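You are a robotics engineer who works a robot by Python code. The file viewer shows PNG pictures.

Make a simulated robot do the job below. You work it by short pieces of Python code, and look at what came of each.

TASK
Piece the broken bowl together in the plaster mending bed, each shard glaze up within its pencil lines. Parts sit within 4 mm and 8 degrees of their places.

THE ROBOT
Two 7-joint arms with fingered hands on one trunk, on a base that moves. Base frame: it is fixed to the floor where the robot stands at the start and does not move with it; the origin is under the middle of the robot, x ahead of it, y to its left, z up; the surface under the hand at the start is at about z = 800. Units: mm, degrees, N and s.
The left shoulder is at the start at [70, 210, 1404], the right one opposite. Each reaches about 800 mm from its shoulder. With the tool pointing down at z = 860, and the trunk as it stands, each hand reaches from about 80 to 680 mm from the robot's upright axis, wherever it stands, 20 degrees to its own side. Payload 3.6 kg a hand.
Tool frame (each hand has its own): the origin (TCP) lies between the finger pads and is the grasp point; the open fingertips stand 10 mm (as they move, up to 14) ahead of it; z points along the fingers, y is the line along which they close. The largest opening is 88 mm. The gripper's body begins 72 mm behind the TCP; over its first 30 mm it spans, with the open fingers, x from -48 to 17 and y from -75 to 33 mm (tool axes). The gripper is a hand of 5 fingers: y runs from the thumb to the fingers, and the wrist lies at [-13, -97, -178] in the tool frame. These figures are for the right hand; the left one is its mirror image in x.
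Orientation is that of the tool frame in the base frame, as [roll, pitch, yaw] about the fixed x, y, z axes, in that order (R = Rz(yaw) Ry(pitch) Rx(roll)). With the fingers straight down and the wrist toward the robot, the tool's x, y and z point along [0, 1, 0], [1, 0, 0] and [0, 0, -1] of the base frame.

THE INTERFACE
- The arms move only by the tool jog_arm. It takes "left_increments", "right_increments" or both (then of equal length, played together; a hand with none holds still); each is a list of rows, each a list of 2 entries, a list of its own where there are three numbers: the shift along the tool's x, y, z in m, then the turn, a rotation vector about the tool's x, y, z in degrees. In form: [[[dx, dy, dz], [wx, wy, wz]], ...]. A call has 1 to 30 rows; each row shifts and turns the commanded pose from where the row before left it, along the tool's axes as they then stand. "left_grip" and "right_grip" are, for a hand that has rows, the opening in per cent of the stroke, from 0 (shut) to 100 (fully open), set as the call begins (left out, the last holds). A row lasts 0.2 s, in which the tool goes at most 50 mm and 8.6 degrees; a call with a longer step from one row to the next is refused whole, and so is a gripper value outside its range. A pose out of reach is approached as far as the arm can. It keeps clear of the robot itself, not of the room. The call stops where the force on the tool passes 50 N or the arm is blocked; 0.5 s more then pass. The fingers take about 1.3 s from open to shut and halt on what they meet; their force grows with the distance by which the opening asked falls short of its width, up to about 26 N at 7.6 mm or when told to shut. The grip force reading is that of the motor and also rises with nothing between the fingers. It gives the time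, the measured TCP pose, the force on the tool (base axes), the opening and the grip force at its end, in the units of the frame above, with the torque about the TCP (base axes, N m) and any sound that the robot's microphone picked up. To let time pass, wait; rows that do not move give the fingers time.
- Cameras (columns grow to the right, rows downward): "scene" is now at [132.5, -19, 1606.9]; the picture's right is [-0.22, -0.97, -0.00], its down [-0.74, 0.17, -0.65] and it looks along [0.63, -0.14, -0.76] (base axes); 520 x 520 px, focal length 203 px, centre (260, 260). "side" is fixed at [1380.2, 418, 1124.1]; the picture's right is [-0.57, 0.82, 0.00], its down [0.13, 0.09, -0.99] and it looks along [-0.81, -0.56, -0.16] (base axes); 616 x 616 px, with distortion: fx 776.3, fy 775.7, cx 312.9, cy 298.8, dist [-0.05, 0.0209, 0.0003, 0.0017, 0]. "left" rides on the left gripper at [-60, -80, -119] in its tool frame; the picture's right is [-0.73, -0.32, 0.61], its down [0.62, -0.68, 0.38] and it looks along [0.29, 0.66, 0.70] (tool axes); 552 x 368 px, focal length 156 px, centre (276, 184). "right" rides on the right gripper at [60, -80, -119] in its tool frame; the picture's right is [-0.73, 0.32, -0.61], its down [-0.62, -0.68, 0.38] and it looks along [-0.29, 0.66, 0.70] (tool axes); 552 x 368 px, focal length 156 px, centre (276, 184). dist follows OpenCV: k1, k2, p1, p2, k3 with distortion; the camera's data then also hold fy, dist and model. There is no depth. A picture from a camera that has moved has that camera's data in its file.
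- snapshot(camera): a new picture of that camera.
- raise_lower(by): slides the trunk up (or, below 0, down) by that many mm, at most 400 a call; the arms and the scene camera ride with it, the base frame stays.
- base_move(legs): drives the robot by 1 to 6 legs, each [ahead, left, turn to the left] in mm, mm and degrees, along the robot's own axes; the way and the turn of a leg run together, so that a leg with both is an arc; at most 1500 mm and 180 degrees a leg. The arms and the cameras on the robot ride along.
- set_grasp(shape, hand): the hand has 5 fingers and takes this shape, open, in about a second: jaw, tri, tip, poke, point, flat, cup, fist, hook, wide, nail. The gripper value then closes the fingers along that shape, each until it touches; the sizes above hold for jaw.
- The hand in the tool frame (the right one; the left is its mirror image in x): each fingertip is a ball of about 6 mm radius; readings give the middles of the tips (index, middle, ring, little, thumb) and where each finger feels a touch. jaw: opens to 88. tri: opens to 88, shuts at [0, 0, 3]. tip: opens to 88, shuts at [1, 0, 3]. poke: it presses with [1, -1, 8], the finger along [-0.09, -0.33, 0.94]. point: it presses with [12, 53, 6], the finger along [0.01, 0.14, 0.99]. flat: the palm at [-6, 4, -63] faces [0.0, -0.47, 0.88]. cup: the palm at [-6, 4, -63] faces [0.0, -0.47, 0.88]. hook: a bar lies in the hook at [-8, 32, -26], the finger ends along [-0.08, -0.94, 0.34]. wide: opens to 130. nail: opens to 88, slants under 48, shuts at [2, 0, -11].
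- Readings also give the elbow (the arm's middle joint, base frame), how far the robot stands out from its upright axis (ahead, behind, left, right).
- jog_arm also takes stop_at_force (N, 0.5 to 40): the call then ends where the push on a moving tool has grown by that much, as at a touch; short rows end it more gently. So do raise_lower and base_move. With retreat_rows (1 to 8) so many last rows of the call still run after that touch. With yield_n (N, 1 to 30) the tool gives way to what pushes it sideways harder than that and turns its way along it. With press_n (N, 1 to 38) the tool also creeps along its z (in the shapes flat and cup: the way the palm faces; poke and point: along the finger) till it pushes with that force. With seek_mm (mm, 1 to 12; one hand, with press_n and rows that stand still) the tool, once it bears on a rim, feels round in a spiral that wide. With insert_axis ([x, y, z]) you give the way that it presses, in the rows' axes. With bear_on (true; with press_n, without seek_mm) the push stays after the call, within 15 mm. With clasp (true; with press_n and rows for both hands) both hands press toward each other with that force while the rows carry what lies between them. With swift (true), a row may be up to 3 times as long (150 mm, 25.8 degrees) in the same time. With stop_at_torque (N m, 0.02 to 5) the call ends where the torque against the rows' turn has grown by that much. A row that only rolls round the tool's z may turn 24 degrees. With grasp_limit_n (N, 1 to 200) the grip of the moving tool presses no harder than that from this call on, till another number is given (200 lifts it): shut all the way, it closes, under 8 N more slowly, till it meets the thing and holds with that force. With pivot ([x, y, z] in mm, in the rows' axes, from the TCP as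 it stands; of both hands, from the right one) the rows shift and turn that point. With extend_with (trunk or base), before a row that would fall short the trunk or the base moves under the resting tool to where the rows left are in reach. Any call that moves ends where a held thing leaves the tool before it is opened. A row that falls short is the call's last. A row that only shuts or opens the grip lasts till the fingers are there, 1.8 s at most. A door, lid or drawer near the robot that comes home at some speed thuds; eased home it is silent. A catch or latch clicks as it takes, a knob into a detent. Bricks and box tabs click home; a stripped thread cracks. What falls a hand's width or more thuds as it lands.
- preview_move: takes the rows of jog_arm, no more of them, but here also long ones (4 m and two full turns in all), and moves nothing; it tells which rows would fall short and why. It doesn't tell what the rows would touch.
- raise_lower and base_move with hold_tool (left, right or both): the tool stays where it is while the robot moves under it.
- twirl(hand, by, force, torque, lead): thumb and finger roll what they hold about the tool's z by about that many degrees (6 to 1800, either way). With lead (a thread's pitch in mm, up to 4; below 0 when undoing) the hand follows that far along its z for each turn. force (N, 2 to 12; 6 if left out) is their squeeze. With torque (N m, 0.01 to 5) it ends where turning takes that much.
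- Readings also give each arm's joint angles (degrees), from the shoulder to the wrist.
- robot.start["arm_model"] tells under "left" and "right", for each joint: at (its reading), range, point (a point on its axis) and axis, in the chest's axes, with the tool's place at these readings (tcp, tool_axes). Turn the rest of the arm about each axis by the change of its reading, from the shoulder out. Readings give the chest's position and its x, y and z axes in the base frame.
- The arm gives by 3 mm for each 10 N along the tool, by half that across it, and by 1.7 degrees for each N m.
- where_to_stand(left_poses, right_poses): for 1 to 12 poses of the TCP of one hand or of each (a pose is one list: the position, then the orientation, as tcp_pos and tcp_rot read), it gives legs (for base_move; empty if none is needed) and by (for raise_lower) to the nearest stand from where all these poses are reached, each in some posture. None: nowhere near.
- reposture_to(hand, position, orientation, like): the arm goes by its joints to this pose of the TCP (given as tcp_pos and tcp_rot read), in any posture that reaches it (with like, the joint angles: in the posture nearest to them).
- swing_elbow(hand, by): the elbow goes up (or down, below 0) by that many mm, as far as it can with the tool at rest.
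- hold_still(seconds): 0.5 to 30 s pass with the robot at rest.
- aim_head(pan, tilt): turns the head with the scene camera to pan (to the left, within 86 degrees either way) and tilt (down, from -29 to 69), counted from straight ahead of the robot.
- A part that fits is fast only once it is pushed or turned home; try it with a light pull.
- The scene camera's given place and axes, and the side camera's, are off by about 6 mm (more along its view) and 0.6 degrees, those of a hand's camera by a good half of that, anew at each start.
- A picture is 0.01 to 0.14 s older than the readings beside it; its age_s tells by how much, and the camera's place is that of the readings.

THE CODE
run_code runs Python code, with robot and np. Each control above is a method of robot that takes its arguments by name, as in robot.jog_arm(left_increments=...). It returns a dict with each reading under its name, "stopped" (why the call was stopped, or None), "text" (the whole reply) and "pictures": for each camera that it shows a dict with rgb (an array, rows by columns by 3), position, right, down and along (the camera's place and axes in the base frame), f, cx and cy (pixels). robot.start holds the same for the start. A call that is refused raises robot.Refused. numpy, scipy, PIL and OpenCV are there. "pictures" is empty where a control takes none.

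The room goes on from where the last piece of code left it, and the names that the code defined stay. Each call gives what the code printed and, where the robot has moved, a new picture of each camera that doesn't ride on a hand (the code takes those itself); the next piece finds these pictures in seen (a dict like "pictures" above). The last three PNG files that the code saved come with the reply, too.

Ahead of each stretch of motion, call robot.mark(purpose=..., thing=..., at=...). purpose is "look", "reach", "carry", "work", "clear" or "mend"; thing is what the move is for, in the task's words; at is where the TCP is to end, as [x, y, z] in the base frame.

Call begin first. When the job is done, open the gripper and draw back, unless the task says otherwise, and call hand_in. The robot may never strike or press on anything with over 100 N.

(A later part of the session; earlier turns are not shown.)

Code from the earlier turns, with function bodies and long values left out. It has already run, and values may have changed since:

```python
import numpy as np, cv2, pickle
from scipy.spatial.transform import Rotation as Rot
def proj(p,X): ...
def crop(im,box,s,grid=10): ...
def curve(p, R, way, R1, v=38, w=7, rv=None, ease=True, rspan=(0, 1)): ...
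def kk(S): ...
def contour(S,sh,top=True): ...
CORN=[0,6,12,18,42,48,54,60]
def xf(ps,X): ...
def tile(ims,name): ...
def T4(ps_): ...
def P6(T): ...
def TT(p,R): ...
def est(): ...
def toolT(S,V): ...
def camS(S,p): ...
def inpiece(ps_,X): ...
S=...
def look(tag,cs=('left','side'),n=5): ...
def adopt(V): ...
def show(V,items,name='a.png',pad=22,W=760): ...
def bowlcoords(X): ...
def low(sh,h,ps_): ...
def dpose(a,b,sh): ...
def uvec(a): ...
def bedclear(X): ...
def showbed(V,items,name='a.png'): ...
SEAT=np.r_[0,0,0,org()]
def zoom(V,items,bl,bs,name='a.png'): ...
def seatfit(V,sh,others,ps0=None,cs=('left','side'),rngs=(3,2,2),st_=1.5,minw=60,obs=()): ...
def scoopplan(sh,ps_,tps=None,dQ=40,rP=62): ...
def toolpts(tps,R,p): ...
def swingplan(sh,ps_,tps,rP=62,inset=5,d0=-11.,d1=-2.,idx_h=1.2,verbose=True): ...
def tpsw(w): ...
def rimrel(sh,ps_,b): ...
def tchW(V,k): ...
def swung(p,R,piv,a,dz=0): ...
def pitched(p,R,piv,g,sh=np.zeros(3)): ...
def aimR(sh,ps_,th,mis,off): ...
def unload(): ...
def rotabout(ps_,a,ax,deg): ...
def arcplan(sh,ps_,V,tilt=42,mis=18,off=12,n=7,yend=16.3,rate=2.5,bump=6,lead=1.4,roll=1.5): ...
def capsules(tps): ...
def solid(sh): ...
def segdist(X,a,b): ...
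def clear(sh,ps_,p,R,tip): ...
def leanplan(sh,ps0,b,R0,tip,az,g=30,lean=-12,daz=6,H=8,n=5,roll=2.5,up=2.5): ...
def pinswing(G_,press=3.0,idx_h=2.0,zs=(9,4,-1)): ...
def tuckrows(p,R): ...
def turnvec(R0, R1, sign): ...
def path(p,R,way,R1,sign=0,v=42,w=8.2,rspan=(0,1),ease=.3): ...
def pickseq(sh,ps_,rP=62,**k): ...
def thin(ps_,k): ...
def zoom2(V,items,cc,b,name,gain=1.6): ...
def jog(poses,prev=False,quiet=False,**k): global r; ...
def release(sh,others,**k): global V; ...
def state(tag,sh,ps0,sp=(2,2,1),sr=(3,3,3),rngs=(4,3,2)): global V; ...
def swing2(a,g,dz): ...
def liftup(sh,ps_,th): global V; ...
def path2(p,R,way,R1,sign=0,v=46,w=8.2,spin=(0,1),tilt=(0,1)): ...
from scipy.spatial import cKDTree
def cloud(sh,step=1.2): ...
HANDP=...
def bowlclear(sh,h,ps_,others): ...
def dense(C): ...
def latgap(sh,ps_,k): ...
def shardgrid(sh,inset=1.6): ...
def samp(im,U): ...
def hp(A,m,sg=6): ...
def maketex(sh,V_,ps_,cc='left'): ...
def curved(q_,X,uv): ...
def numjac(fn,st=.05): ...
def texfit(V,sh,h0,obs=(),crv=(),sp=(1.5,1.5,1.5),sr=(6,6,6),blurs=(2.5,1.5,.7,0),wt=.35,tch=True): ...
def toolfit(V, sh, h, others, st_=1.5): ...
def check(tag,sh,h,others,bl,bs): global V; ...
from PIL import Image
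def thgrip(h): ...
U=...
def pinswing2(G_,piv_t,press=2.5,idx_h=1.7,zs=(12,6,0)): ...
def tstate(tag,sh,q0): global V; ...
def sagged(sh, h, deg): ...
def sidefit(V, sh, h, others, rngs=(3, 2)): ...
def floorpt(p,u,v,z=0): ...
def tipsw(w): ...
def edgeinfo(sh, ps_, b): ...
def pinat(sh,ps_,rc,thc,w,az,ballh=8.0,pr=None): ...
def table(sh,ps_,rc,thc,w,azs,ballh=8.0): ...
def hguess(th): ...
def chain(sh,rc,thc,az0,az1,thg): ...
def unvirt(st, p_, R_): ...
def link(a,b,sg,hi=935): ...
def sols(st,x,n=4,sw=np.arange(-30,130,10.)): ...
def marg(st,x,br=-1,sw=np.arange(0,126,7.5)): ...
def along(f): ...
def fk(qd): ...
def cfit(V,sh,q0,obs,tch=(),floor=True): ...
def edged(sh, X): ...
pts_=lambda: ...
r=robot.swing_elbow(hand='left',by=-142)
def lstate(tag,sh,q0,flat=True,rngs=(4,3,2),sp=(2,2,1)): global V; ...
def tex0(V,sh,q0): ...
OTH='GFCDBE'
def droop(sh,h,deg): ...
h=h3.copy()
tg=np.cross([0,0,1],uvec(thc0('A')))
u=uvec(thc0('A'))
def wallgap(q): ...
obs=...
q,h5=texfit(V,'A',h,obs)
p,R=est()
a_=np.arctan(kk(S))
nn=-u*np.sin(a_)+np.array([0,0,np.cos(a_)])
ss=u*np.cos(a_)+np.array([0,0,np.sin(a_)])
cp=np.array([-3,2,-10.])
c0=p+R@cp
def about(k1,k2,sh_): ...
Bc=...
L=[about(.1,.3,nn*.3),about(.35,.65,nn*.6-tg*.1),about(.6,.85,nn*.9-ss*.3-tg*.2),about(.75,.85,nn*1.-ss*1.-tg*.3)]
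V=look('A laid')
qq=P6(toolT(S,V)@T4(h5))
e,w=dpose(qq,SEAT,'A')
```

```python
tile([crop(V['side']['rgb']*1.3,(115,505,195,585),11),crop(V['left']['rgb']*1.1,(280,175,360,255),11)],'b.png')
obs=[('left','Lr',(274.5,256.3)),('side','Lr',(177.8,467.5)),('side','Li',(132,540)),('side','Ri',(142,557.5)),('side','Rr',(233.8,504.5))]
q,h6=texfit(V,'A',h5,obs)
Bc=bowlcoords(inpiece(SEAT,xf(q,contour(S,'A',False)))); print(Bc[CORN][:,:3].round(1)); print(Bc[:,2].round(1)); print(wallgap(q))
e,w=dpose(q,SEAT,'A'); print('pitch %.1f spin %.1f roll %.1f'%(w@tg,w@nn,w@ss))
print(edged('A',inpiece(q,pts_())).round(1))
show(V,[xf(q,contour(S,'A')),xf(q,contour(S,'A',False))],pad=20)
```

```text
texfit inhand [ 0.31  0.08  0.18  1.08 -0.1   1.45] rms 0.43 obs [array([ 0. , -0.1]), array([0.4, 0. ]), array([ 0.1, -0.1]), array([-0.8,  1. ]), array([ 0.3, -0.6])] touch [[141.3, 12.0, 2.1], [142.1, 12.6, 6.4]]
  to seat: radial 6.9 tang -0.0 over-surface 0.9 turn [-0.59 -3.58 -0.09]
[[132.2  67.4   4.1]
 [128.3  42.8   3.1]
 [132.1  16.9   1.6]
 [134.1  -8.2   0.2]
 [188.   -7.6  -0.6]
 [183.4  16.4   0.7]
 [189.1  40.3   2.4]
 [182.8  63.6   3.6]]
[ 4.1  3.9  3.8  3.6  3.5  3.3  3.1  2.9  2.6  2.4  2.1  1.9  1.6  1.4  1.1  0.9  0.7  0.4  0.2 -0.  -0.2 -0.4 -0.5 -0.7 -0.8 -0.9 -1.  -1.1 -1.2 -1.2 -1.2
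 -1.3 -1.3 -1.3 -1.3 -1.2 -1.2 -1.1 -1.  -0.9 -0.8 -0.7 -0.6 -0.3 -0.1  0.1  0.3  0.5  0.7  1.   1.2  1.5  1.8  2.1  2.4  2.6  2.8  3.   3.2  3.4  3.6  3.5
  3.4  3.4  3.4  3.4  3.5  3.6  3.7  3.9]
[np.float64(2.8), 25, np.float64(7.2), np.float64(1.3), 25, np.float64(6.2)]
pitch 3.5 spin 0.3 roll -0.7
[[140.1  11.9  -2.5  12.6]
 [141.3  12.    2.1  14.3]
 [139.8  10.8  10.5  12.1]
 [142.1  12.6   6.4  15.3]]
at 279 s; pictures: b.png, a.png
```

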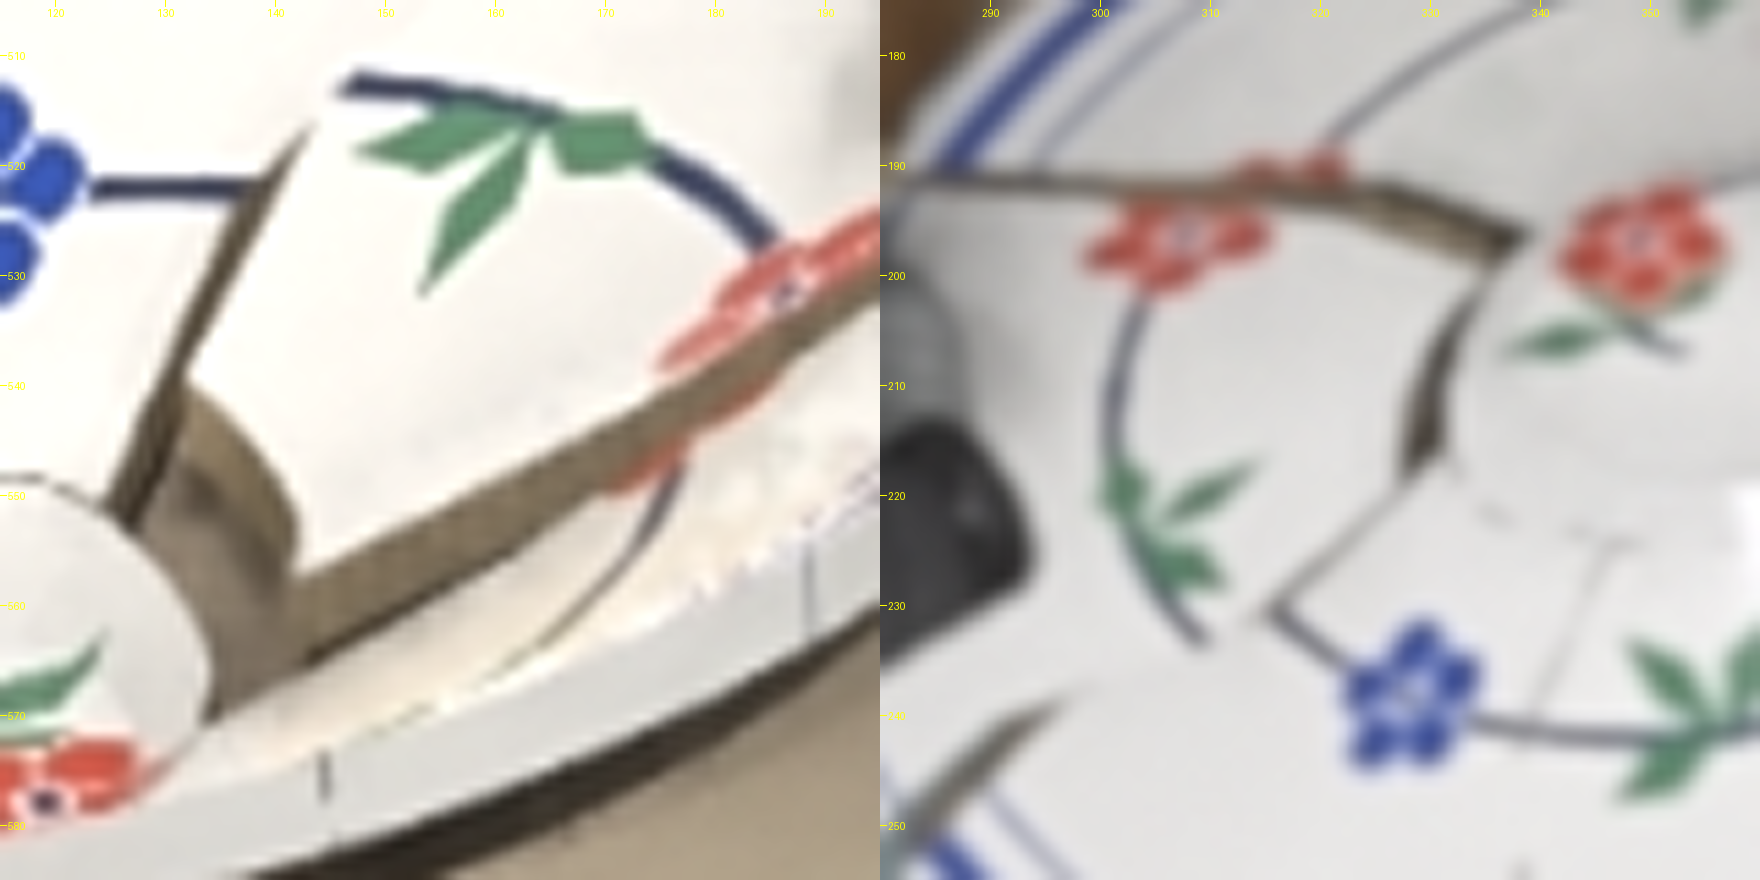

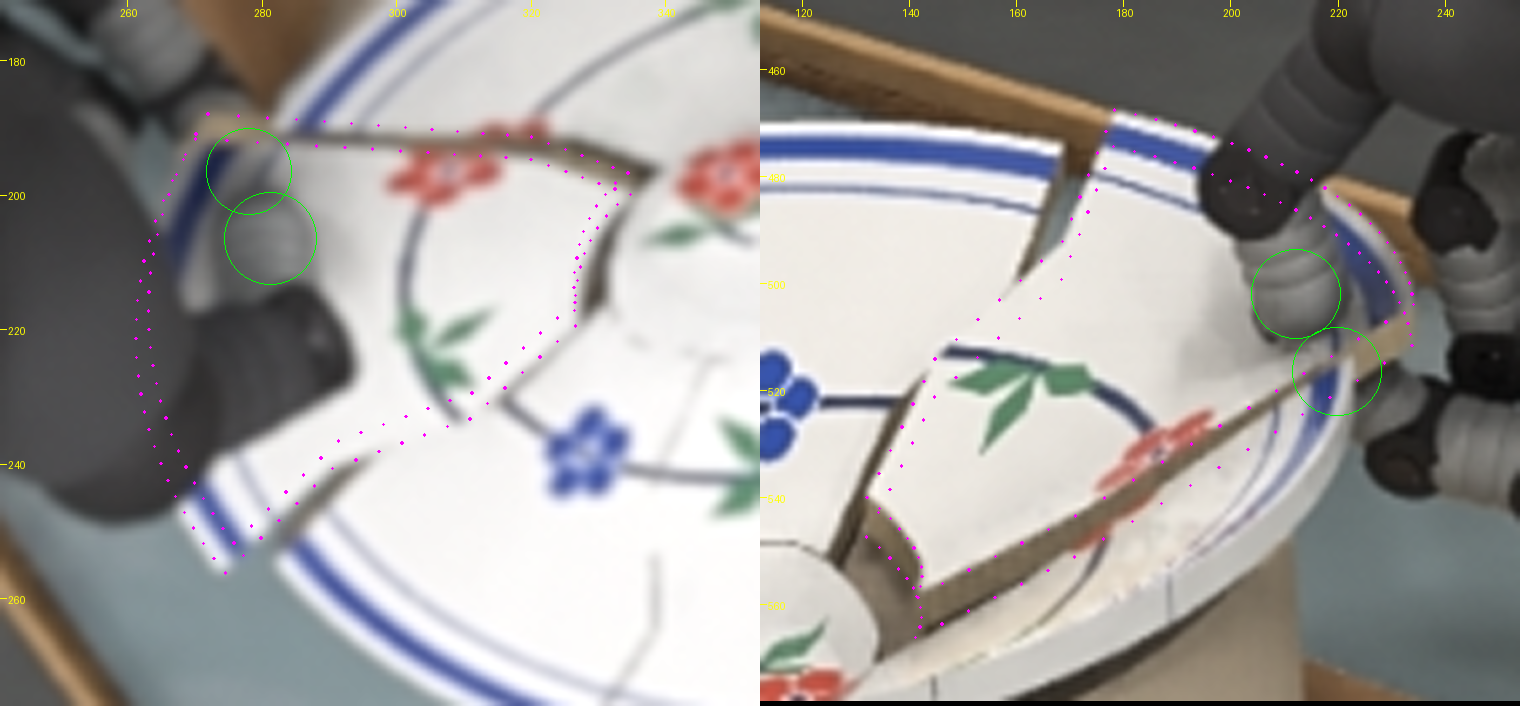

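```python
adopt(V); p,R=est(); c0=p+R@cp
L=[about(.45,0,nn*.3-tg*.2),about(.9,0,nn*.5-tg*.4-ss*.2),about(1.1,0,nn*.6-tg*.5-ss*1.),about(1.1,0,nn*.6-tg*.5-ss*2.2),about(1.1,0,nn*.5-tg*.4-ss*3.3),about(1.1,0,nn*.5-tg*.4-ss*3.9)]
for x in L:
    qx=P6(TT(*x)@T4(h6)); Bc=bowlcoords(inpiece(SEAT,xf(qx,contour(S,'A',False)))); ee,_=dpose(qx,SEAT,'A'); print(x[0].round(1),round(ee@u,1),wallgap(qx),Bc[CORN][:,2].round(1),bowlclear('A',h6,[x],OTH).ravel()[1],round(bedclear((x[0]+x[1]@np.array([-3.9,9,-10.]))[None]),1))
t=jog(L,prev=True); assert t.startswith('every'),t
robot.mark(purpose='work',thing='last shard of the bowl, slid down between its neighbours',at=L[-1][0].round().tolist())
jog(L,stop_at_force=2.5)
V=look('A slid'); toolfit(V,'A',h6,OTH); qq=P6(toolT(S,V)@T4(h6)); show(V,[xf(qq,contour(S,'A'))],pad=20)
e,w_=dpose(qq,SEAT,'A'); print(e@u,e@tg,e[2]-kk(S)*(e@u),w_)
```

```text
[982.1  49.3 880.5] 7.1 [np.float64(2.6), 0, np.float64(6.3), np.float64(1.5), 24, np.float64(5.8)] [ 2.6  2.2  1.4  0.6 -0.1  0.6  1.7  2.3] 9.0 9.8
[982.3  49.4 880.5] 7.1 [np.float64(2.3), 0, np.float64(6.4), np.float64(1.8), 24, np.float64(5.4)] [1.  1.2 1.  1.  0.2 0.4 0.8 0.9] 9.0 9.9
[983.   49.3 880.1] 6.5 [np.float64(2.0), 0, np.float64(6.4), np.float64(1.8), 24, np.float64(5.2)] [0.3 0.7 0.9 1.1 0.3 0.3 0.4 0.3] 9.0 9.2
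[984.   48.9 879.5] 5.5 [np.float64(1.6), 0, np.float64(6.4), np.float64(1.6), 25, np.float64(5.1)] [0.2 0.6 0.8 1.  0.3 0.2 0.4 0.2] 8.0 8.1
[984.8  48.5 878.8] 4.6 [np.float64(1.4), 0, np.float64(6.3), np.float64(1.4), 25, np.float64(5.0)] [0.1 0.5 0.7 0.9 0.1 0.1 0.2 0.1] 8.0 7.0
[985.2  48.3 878.5] 4.1 [np.float64(1.2), 0, np.float64(6.2), np.float64(1.3), 25, np.float64(4.9)] [0.1 0.4 0.6 0.9 0.  0.  0.1 0.1] 8.0 6.5
t 280.9 stop None pos [985.8, 50.2, 875.6] rot [-123.5, -15.3, -155.0] F [-0.3, 0.4, 0.3] T [-0.03, -0.01, 0.01] w 2.2 ff 12.5
  q [-34.1, 15.2, 80.3, 71.6, 58.9, -70.2, 154.4] tips [-3.9, 9.0, -9.8] [-3.7, -3.8, -12.0] base [446.7, 451.2, -126.7] chest [448.3, 449.4, 1358.1] {'left_touch': [[-2.1, 4.4, -8.9], None, None, None, [-1.1, -0.5, -9.1]]}
  err [ 0.55  1.88 -2.89] [-0.59  0.16  0.36] rows 6 meanF None
tool [-0.49 -0.    1.1   0.24 -0.06 -0.19] n 0 [5, 21, 24, 21, 23, 22] rms 0.54
4.580857208340134 -0.5427823643745352 0.23726888495377807 [ 0.9   0.05 -0.23]
at 281 s; pictures: scene, side, a.png
```

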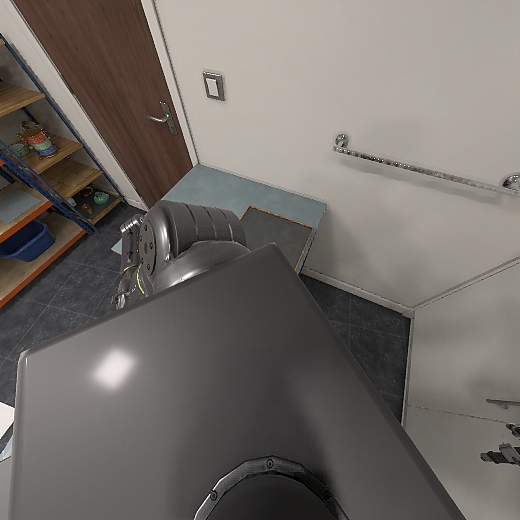

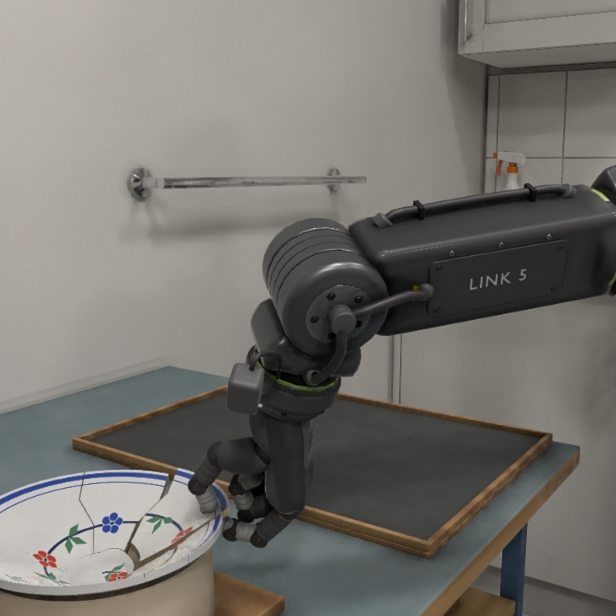

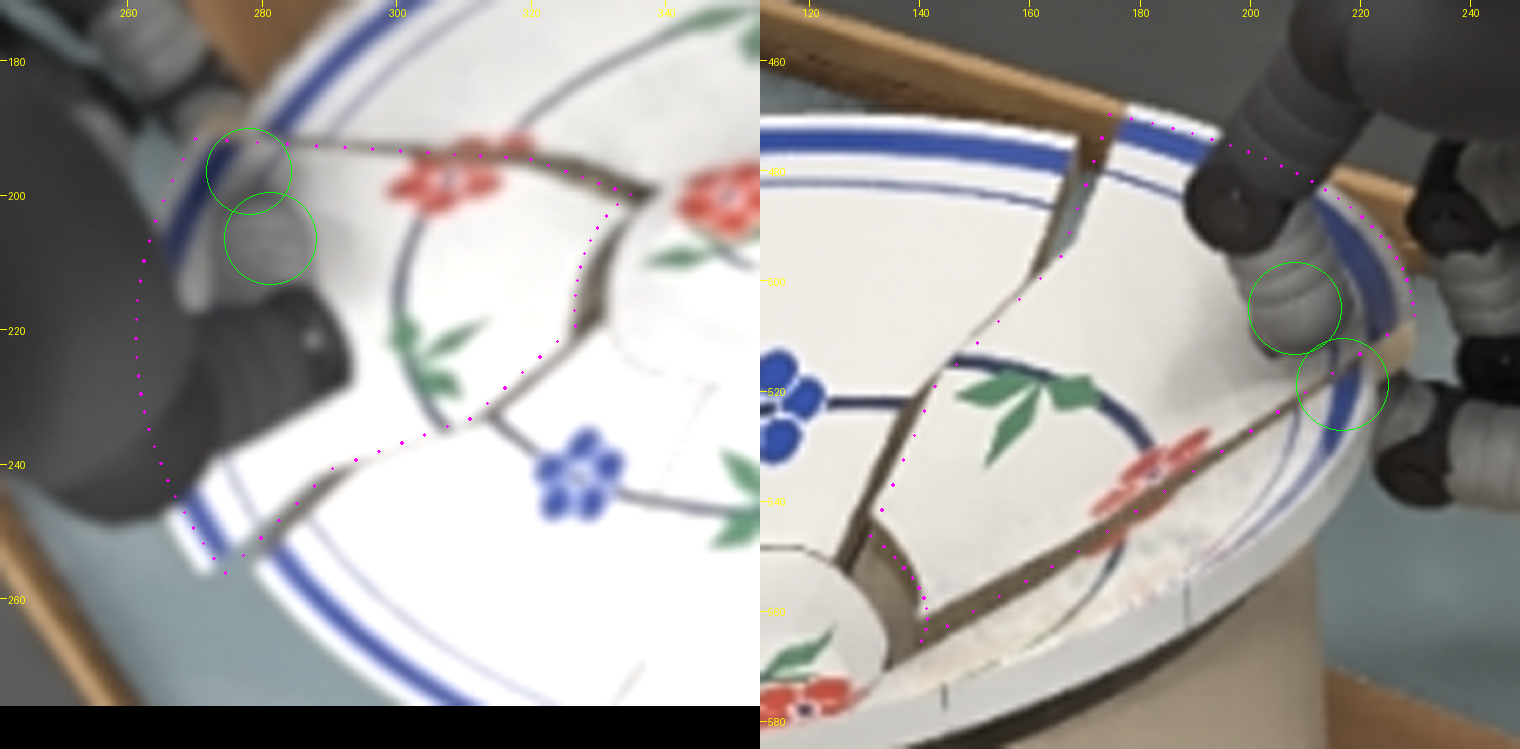

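```python
obs=[('left','Lr',(271.5,256.3)),('side','Lr',(177.5,467.5)),('side','Li',(131,542.5)),('side','Ri',(140,561.5)),('side','Rr',(228.8,506.5))]
q,h7=texfit(V,'A',h6,obs)
Bc=bowlcoords(inpiece(SEAT,xf(q,contour(S,'A',False)))); print(Bc[CORN][:,:3].round(1)); print(Bc[:,2].round(1)); print(wallgap(q))
e,w=dpose(q,SEAT,'A'); print('pitch %.1f spin %.1f roll %.1f'%(w@tg,w@nn,w@ss))
print(edged('A',inpiece(q,pts_())).round(1))
show(V,[xf(q,contour(S,'A')),xf(q,contour(S,'A',False))],pad=20)
T=toolT(S,V); p,R=T[:3,3],T[:3,:3]; print('tool axes',R.round(2)); print('tool -z in (u,tg,z)',np.round([-R[:,2]@u,-R[:,2]@tg,-R[2,2]],2),'y',np.round([R[:,1]@u,R[:,1]@tg,R[2,1]],2))
print(np.array(r['left_fingertips'])); print([np.round(bedclear((p+R@np.array(x))[None]),1) for x in r['left_fingertips']])
```

```text
texfit inhand [-0.09 -0.46 -0.66  0.47  2.01  1.36] rms 0.45 obs [array([0.2, 0.2]), array([0.6, 0. ]), array([0.5, 0. ]), array([-0.8,  0.6]), array([ 0.8, -0.2])] touch [[142.0, 12.6, 1.5], [142.7, 12.4, 6.4]]
  to seat: radial 5.4 tang -0.3 over-surface 1.0 turn [-0.07 -0.42 -2.45]
[[134.5  70.2   2.1]
 [128.   45.8   2.2]
 [130.9  19.7   1.8]
 [132.5  -5.4   1.6]
 [187.5  -7.2   0.3]
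 [183.3  17.    0.5]
 [189.6  40.8   0.7]
 [184.8  64.2   0.8]]
[2.1 2.1 2.1 2.1 2.1 2.2 2.2 2.1 2.  2.  1.9 1.9 1.8 1.8 1.7 1.7 1.7 1.6 1.6 1.5 1.4 1.2 1.1 1.1 1.  0.9 0.8 0.7 0.7 0.6 0.5 0.5 0.4 0.4 0.4 0.3 0.3 0.3 0.3
 0.3 0.3 0.3 0.3 0.4 0.4 0.4 0.4 0.5 0.5 0.5 0.5 0.6 0.6 0.7 0.7 0.7 0.7 0.8 0.8 0.8 0.8 0.8 0.9 0.9 1.  1.1 1.3 1.4 1.6 1.8]
[np.float64(0.7), 0, np.float64(7.0), np.float64(1.1), 38, np.float64(5.6)]
pitch 0.4 spin -2.0 roll -1.4
[[140.4  12.2  -3.   13. ]
 [142.   12.6   1.5  15.1]
 [140.   11.4   9.9  12.5]
 [142.7  12.4   6.4  16.1]]
tool axes [[-0.88 -0.43  0.22]
 [-0.4   0.42 -0.81]
 [ 0.26 -0.8  -0.54]]
tool -z in (u,tg,z) [ 0.49 -0.68  0.54] y [ 0.55 -0.24 -0.8 ]
[[ -3.9   9.   -9.8]
 [  8.2  -2.1 -49.3]
 [ 21.4  -3.6 -55.2]
 [ 30.   -4.7 -58.8]
 [ -3.7  -3.8 -12. ]]
[np.float64(6.9), np.float64(49.1), np.float64(60.4), np.float64(67.9), np.float64(16.6)]
at 281 s; pictures: a.png
```

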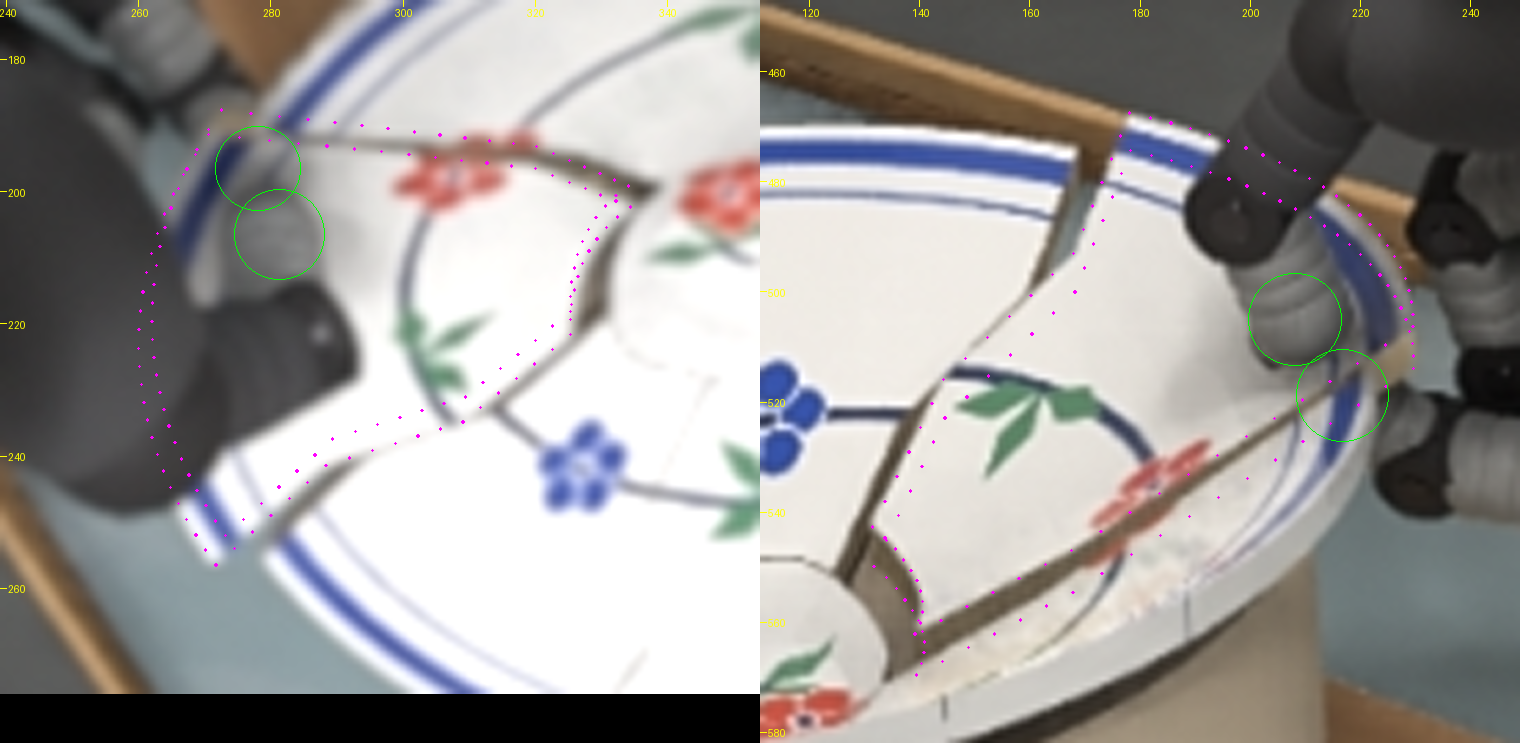

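```python
adopt(V); p,R=est()
u1=uvec(141); d1=u1*np.cos(np.radians(20))+np.array([0,0,np.sin(np.radians(20))])
L=[(p,R)]+[(p+d1*a+[0,0,z],R) for a,z in ((4,0),(13,0),(24,2),(33,7))]
HO=HANDP.copy(); HO[:2,1]+=[10,7]; HO[-2:,1]-=[10,7]
trA=cKDTree(np.vstack([xf(S['b'+k],cloud(k)) for k in OTH]+[xf(q,cloud('A')),xf(SEAT,cloud('A'))]))
print([np.round(trA.query(x[0]+HO@x[1].T)[0].min()-6.5,1) for x in L],[np.round(bedclear(x[0]+HO@x[1].T)-6.5,1) for x in L])
t=jog(L,prev=True); assert t.startswith('every'),t
robot.mark(purpose='clear',thing='last shard of the bowl',at=L[-1][0].round().tolist())
jog(L,left_grip=30,grasp_limit_n=200)
V=look('A released')
zoom2(V,[xf(SEAT,contour(S,'A'))],'side',(100,450,240,590),'a.png',1.1)
zoom2(V,[xf(SEAT,contour(S,'A'))],'left',(270,150,400,280),'b.png',1.0)
```

```text
[np.float64(-2.7), np.float64(1.3), np.float64(7.2), np.float64(11.6), np.float64(21.1)] [np.float64(4.2), np.float64(8.0), np.float64(16.8), np.float64(28.2), np.float64(38.9)]
t 283.4 stop None pos [961.8, 68.0, 894.7] rot [-123.5, -15.1, -155.0] F [0.5, 0.3, 0.4] T [0.0, 0.0, -0.01] w 25.8 ff 0.2
  q [-38.5, 9.2, 78.3, 83.0, 60.6, -70.7, 160.0] tips [-0.5, 18.8, -10.2] [-1.9, -20.3, -11.3] base [446.7, 451.2, -126.7] chest [447.8, 450.1, 1357.8] {}
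  err [ 1.03 -0.12 -2.53] [-0.6  -0.    0.48] rows 5 meanF None
at 283 s; pictures: scene, side, a.png, b.png
```

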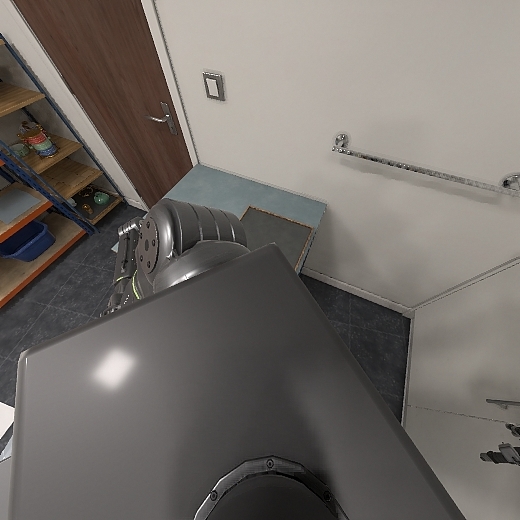

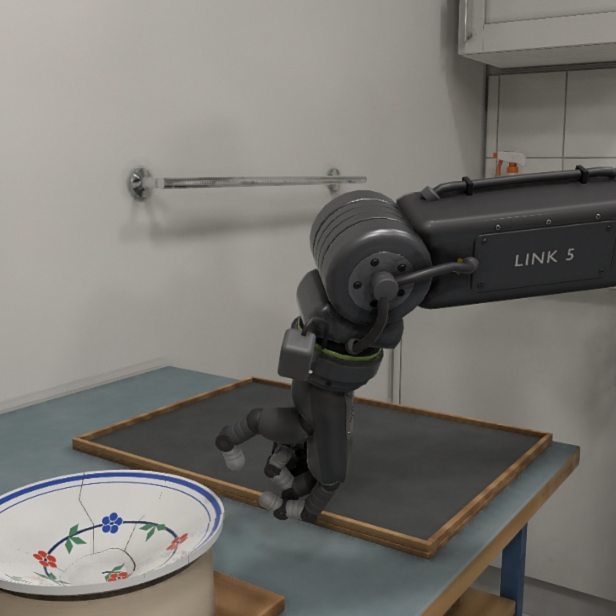

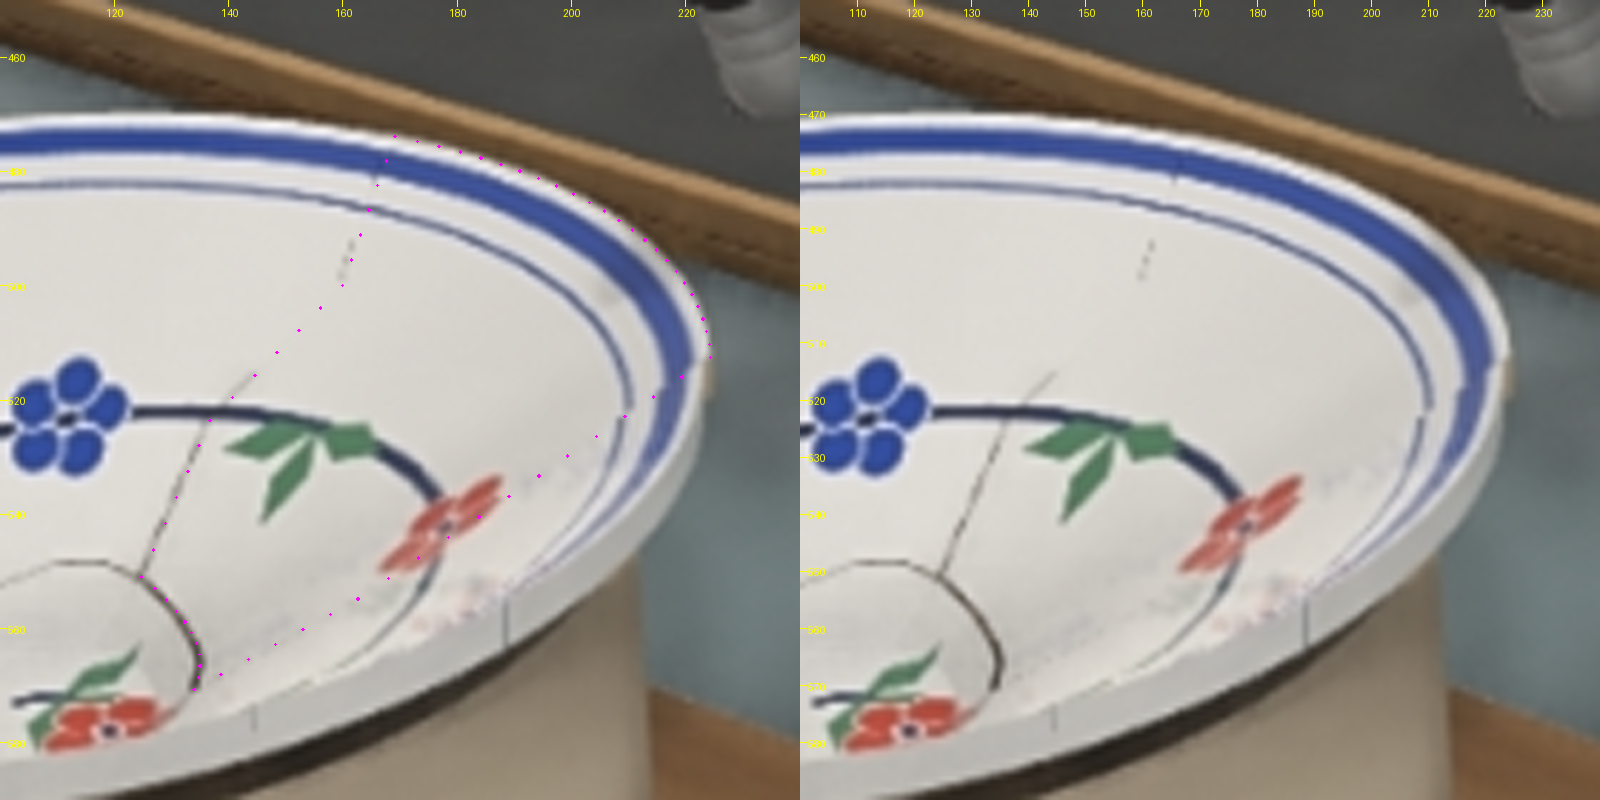

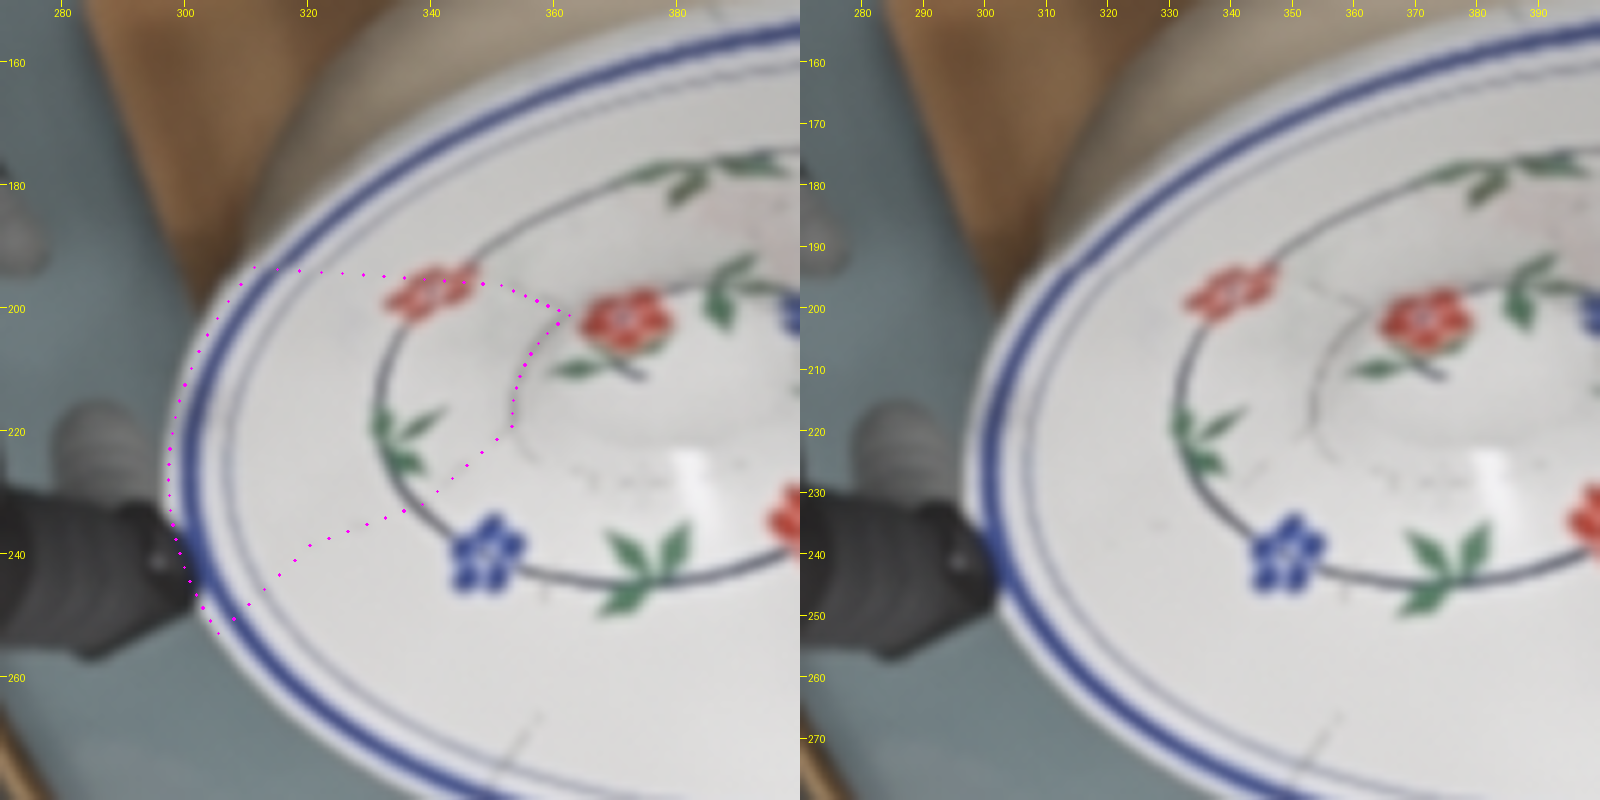

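```python
p,R=est()
p2=p+np.array([-70,45,105.])
L=curve(p,R,[p+np.array([-30,20,35.]),p2],R,v=32)
t=jog(L,prev=True); print(len(L),t); assert t.startswith('every')
robot.mark(purpose='clear',thing='mended bowl',at=p2.round().tolist())
jog(L,left_grip=100)
V=look('final',cs=('left','side'))
items=[xf(SEAT,contour(S,k)) for k in 'GFCDBEA']
U=proj(camS(S,V['left']),np.vstack(items)); box=(int(U[:,0].min())-12,int(U[:,1].min())-12,int(U[:,0].max())+12,int(U[:,1].max())+12); print(box)
zoom2(V,items,'left',box,'a.png',1.0)
zoom2(V,items,'side',(0,450,240,616),'b.png',1.0)
from PIL import Image
Image.fromarray(np.clip(V['left']['rgb'],0,255).astype(np.uint8)).resize((1104,736),Image.LANCZOS).save('c.png')
```

```text
6 left hand would fall short: row 6 (row 6: joint 6, 7 at its end (1 is at the shoulder); short by 10.0 mm and 1.0 degrees; another posture of the arm reaches the last pose; with extend_with the robot looks for a place from which the rows are in reach)
left fingertips at the last pose, as now bent (base frame): [[883.0, 130.0, 989.0], [878.0, 142.0, 1025.0], [866.0, 141.0, 1034.0], [857.0, 142.0, 1040.0], [900.0, 116.0, 1021.0]]
Traceback (most recent call last):
  File "code262", line 4, in <module>
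    t=jog(L,prev=True); print(len(L),t); assert t.startswith('every')
                                                ~~~~~~~~~~~~^^^^^^^^^
AssertionError
at 283 s; pictures: scene, side
```

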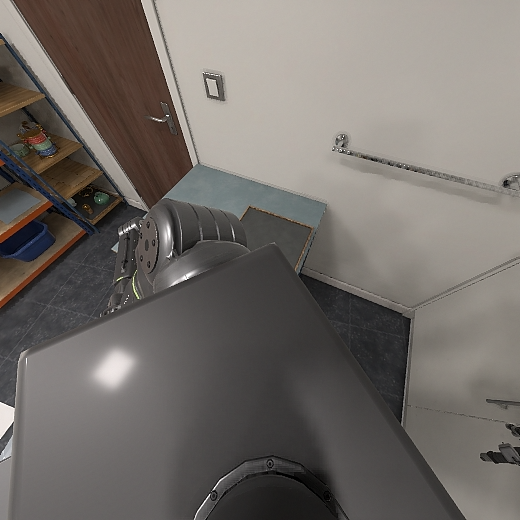

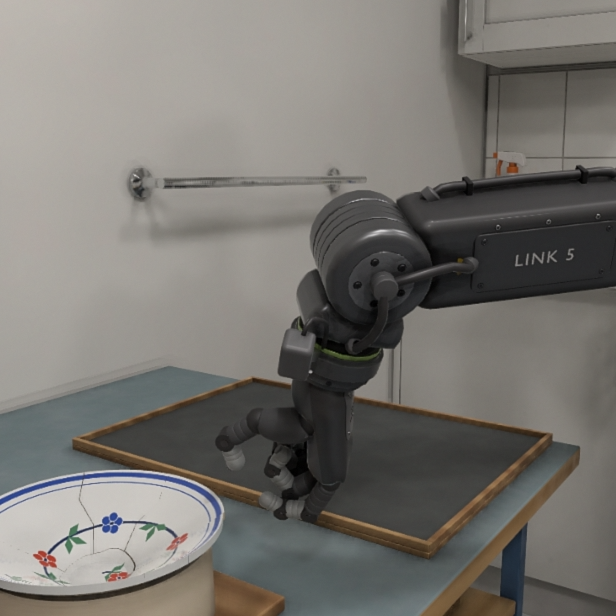

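```python
p2=p+np.array([-70,45,95.])
for ang,yaw in ((12,-12),(18,-15),(24,-20)):
    R2=(Rot.from_euler('z',yaw,degrees=True)*Rot.from_rotvec(tg*np.radians(ang))).as_matrix()@R
    L=curve(p,R,[p+np.array([-30,20,33.]),p2],R2,v=32)
    t=jog(L,prev=True); print(ang,yaw,len(L),t[:200])
    if t.startswith('every'): break
assert t.startswith('every')
robot.mark(purpose='clear',thing='mended bowl',at=p2.round().tolist())
jog(L,left_grip=100)
V=look('final',cs=('left','side'))
items=[xf(SEAT,contour(S,k)) for k in 'GFCDBEA']
U=proj(camS(S,V['left']),np.vstack(items)); box=(max(int(U[:,0].min())-12,0),max(int(U[:,1].min())-12,0),min(int(U[:,0].max())+12,552),min(int(U[:,1].max())+12,368)); print(box)
zoom2(V,items,'left',box,'a.png',1.0)
zoom2(V,items,'side',(0,450,240,616),'b.png',1.0)
from PIL import Image
Image.fromarray(np.clip(V['left']['rgb'],0,255).astype(np.uint8)).resize((1104,736),Image.LANCZOS).save('c.png')
```

```text
12 -12 5 every row is in reach
left fingertips at the last pose, as now bent (base frame): [[888.0, 131.0, 976.0], [879.0, 147.0, 1009.0], [867.0, 149.0, 1016.0], [857.0, 152.0, 1021.0], [896.0, 117.0, 1012.0]
t 285.0 stop None pos [891.4, 115.3, 989.1] rot [-114.6, -6.5, -168.5] F [-0.1, -0.4, -0.8] T [-0.01, 0.0, -0.01] w 87.5 ff 0.0
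  q [-59.3, -6.9, 70.8, 116.4, 67.6, -60.0, 161.5] tips [0.0, 49.6, 1.9] [0.0, -50.3, 0.8] base [446.7, 451.1, -126.7] chest [448.6, 450.1, 1357.6] {}
  err [ 0.03  2.16 -2.2 ] [-0.58 -0.08  0.4 ] rows 5 meanF None
(336, 89, 499, 225)
at 285 s; pictures: scene, side, a.png, b.png, c.png
```

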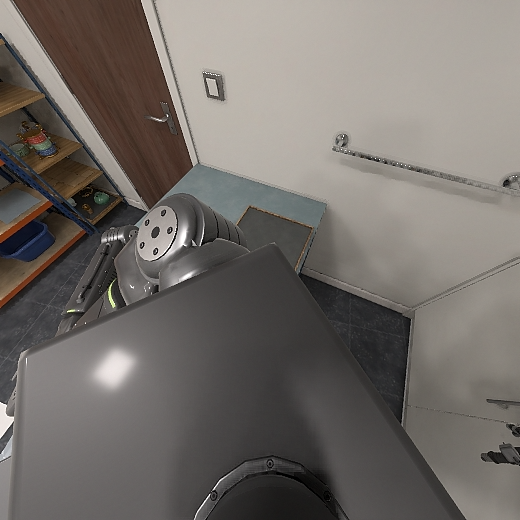

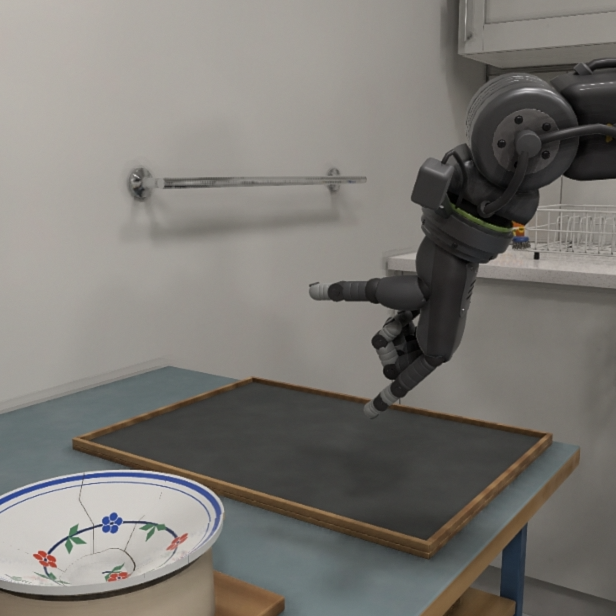

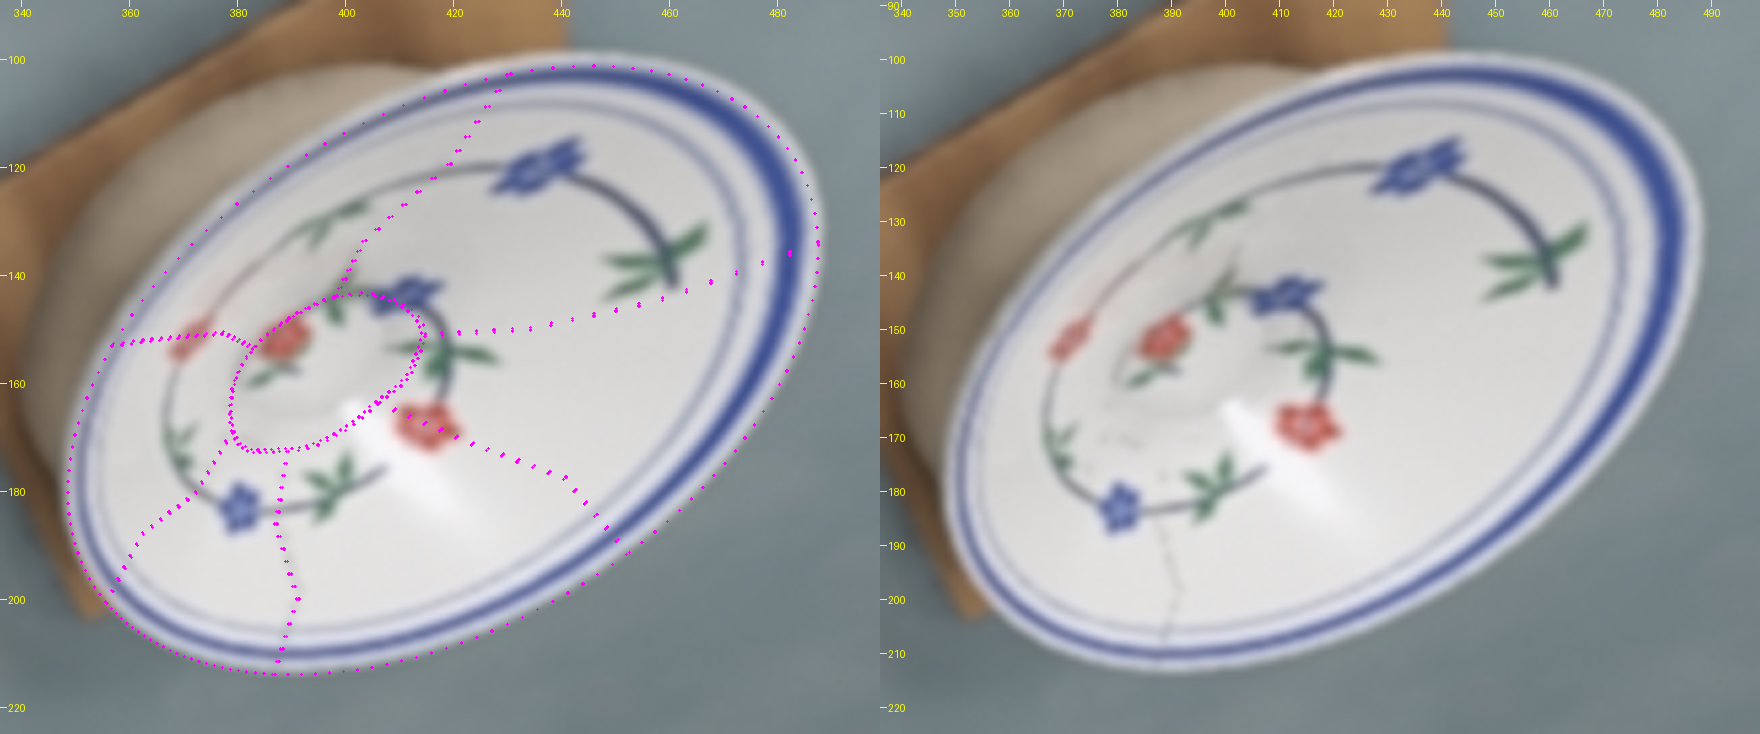

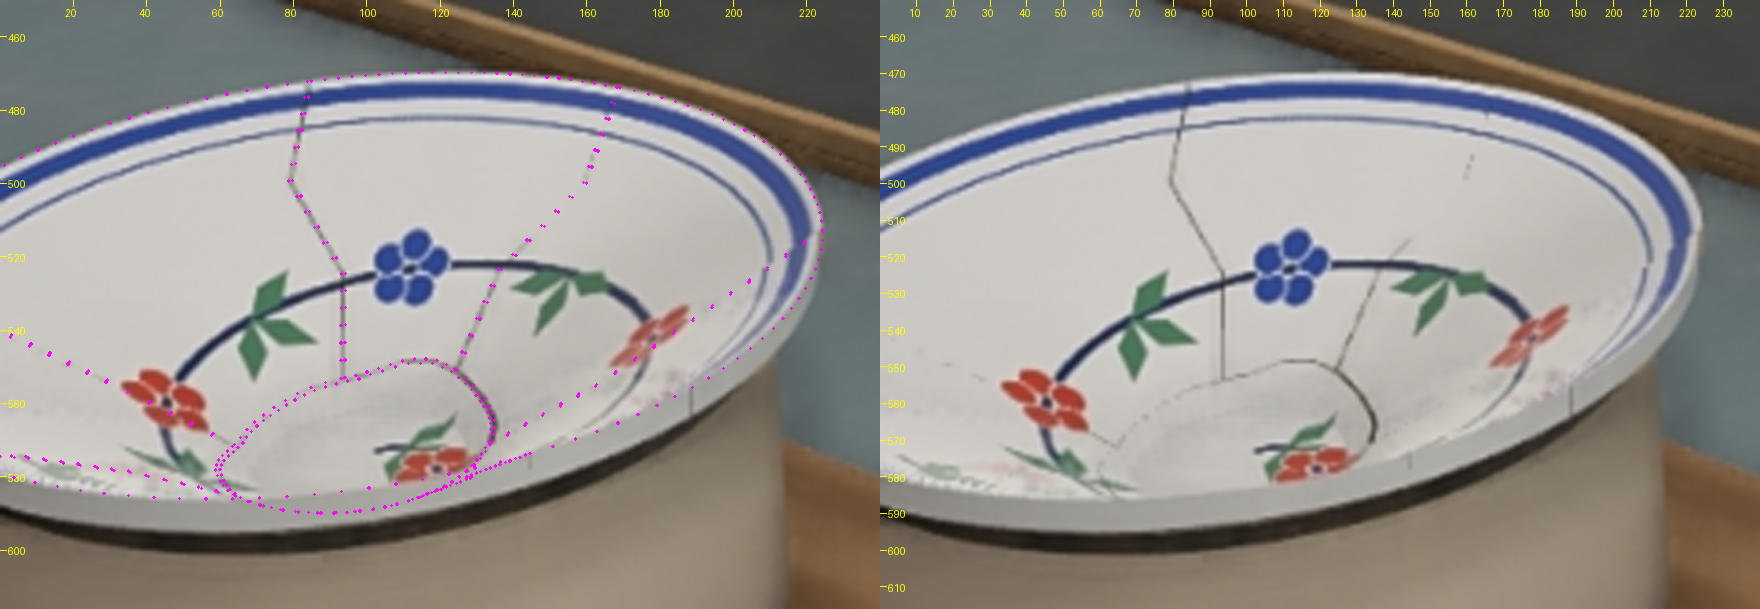

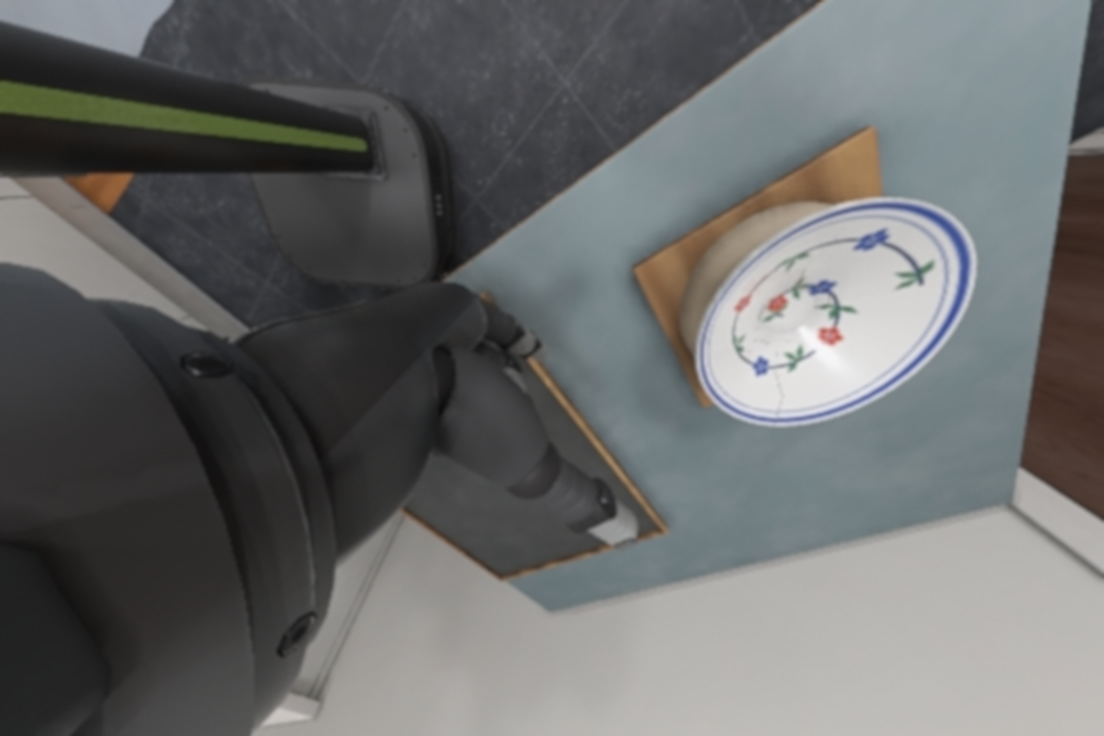

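Request:
hand_in()

```text
Handed in.
```

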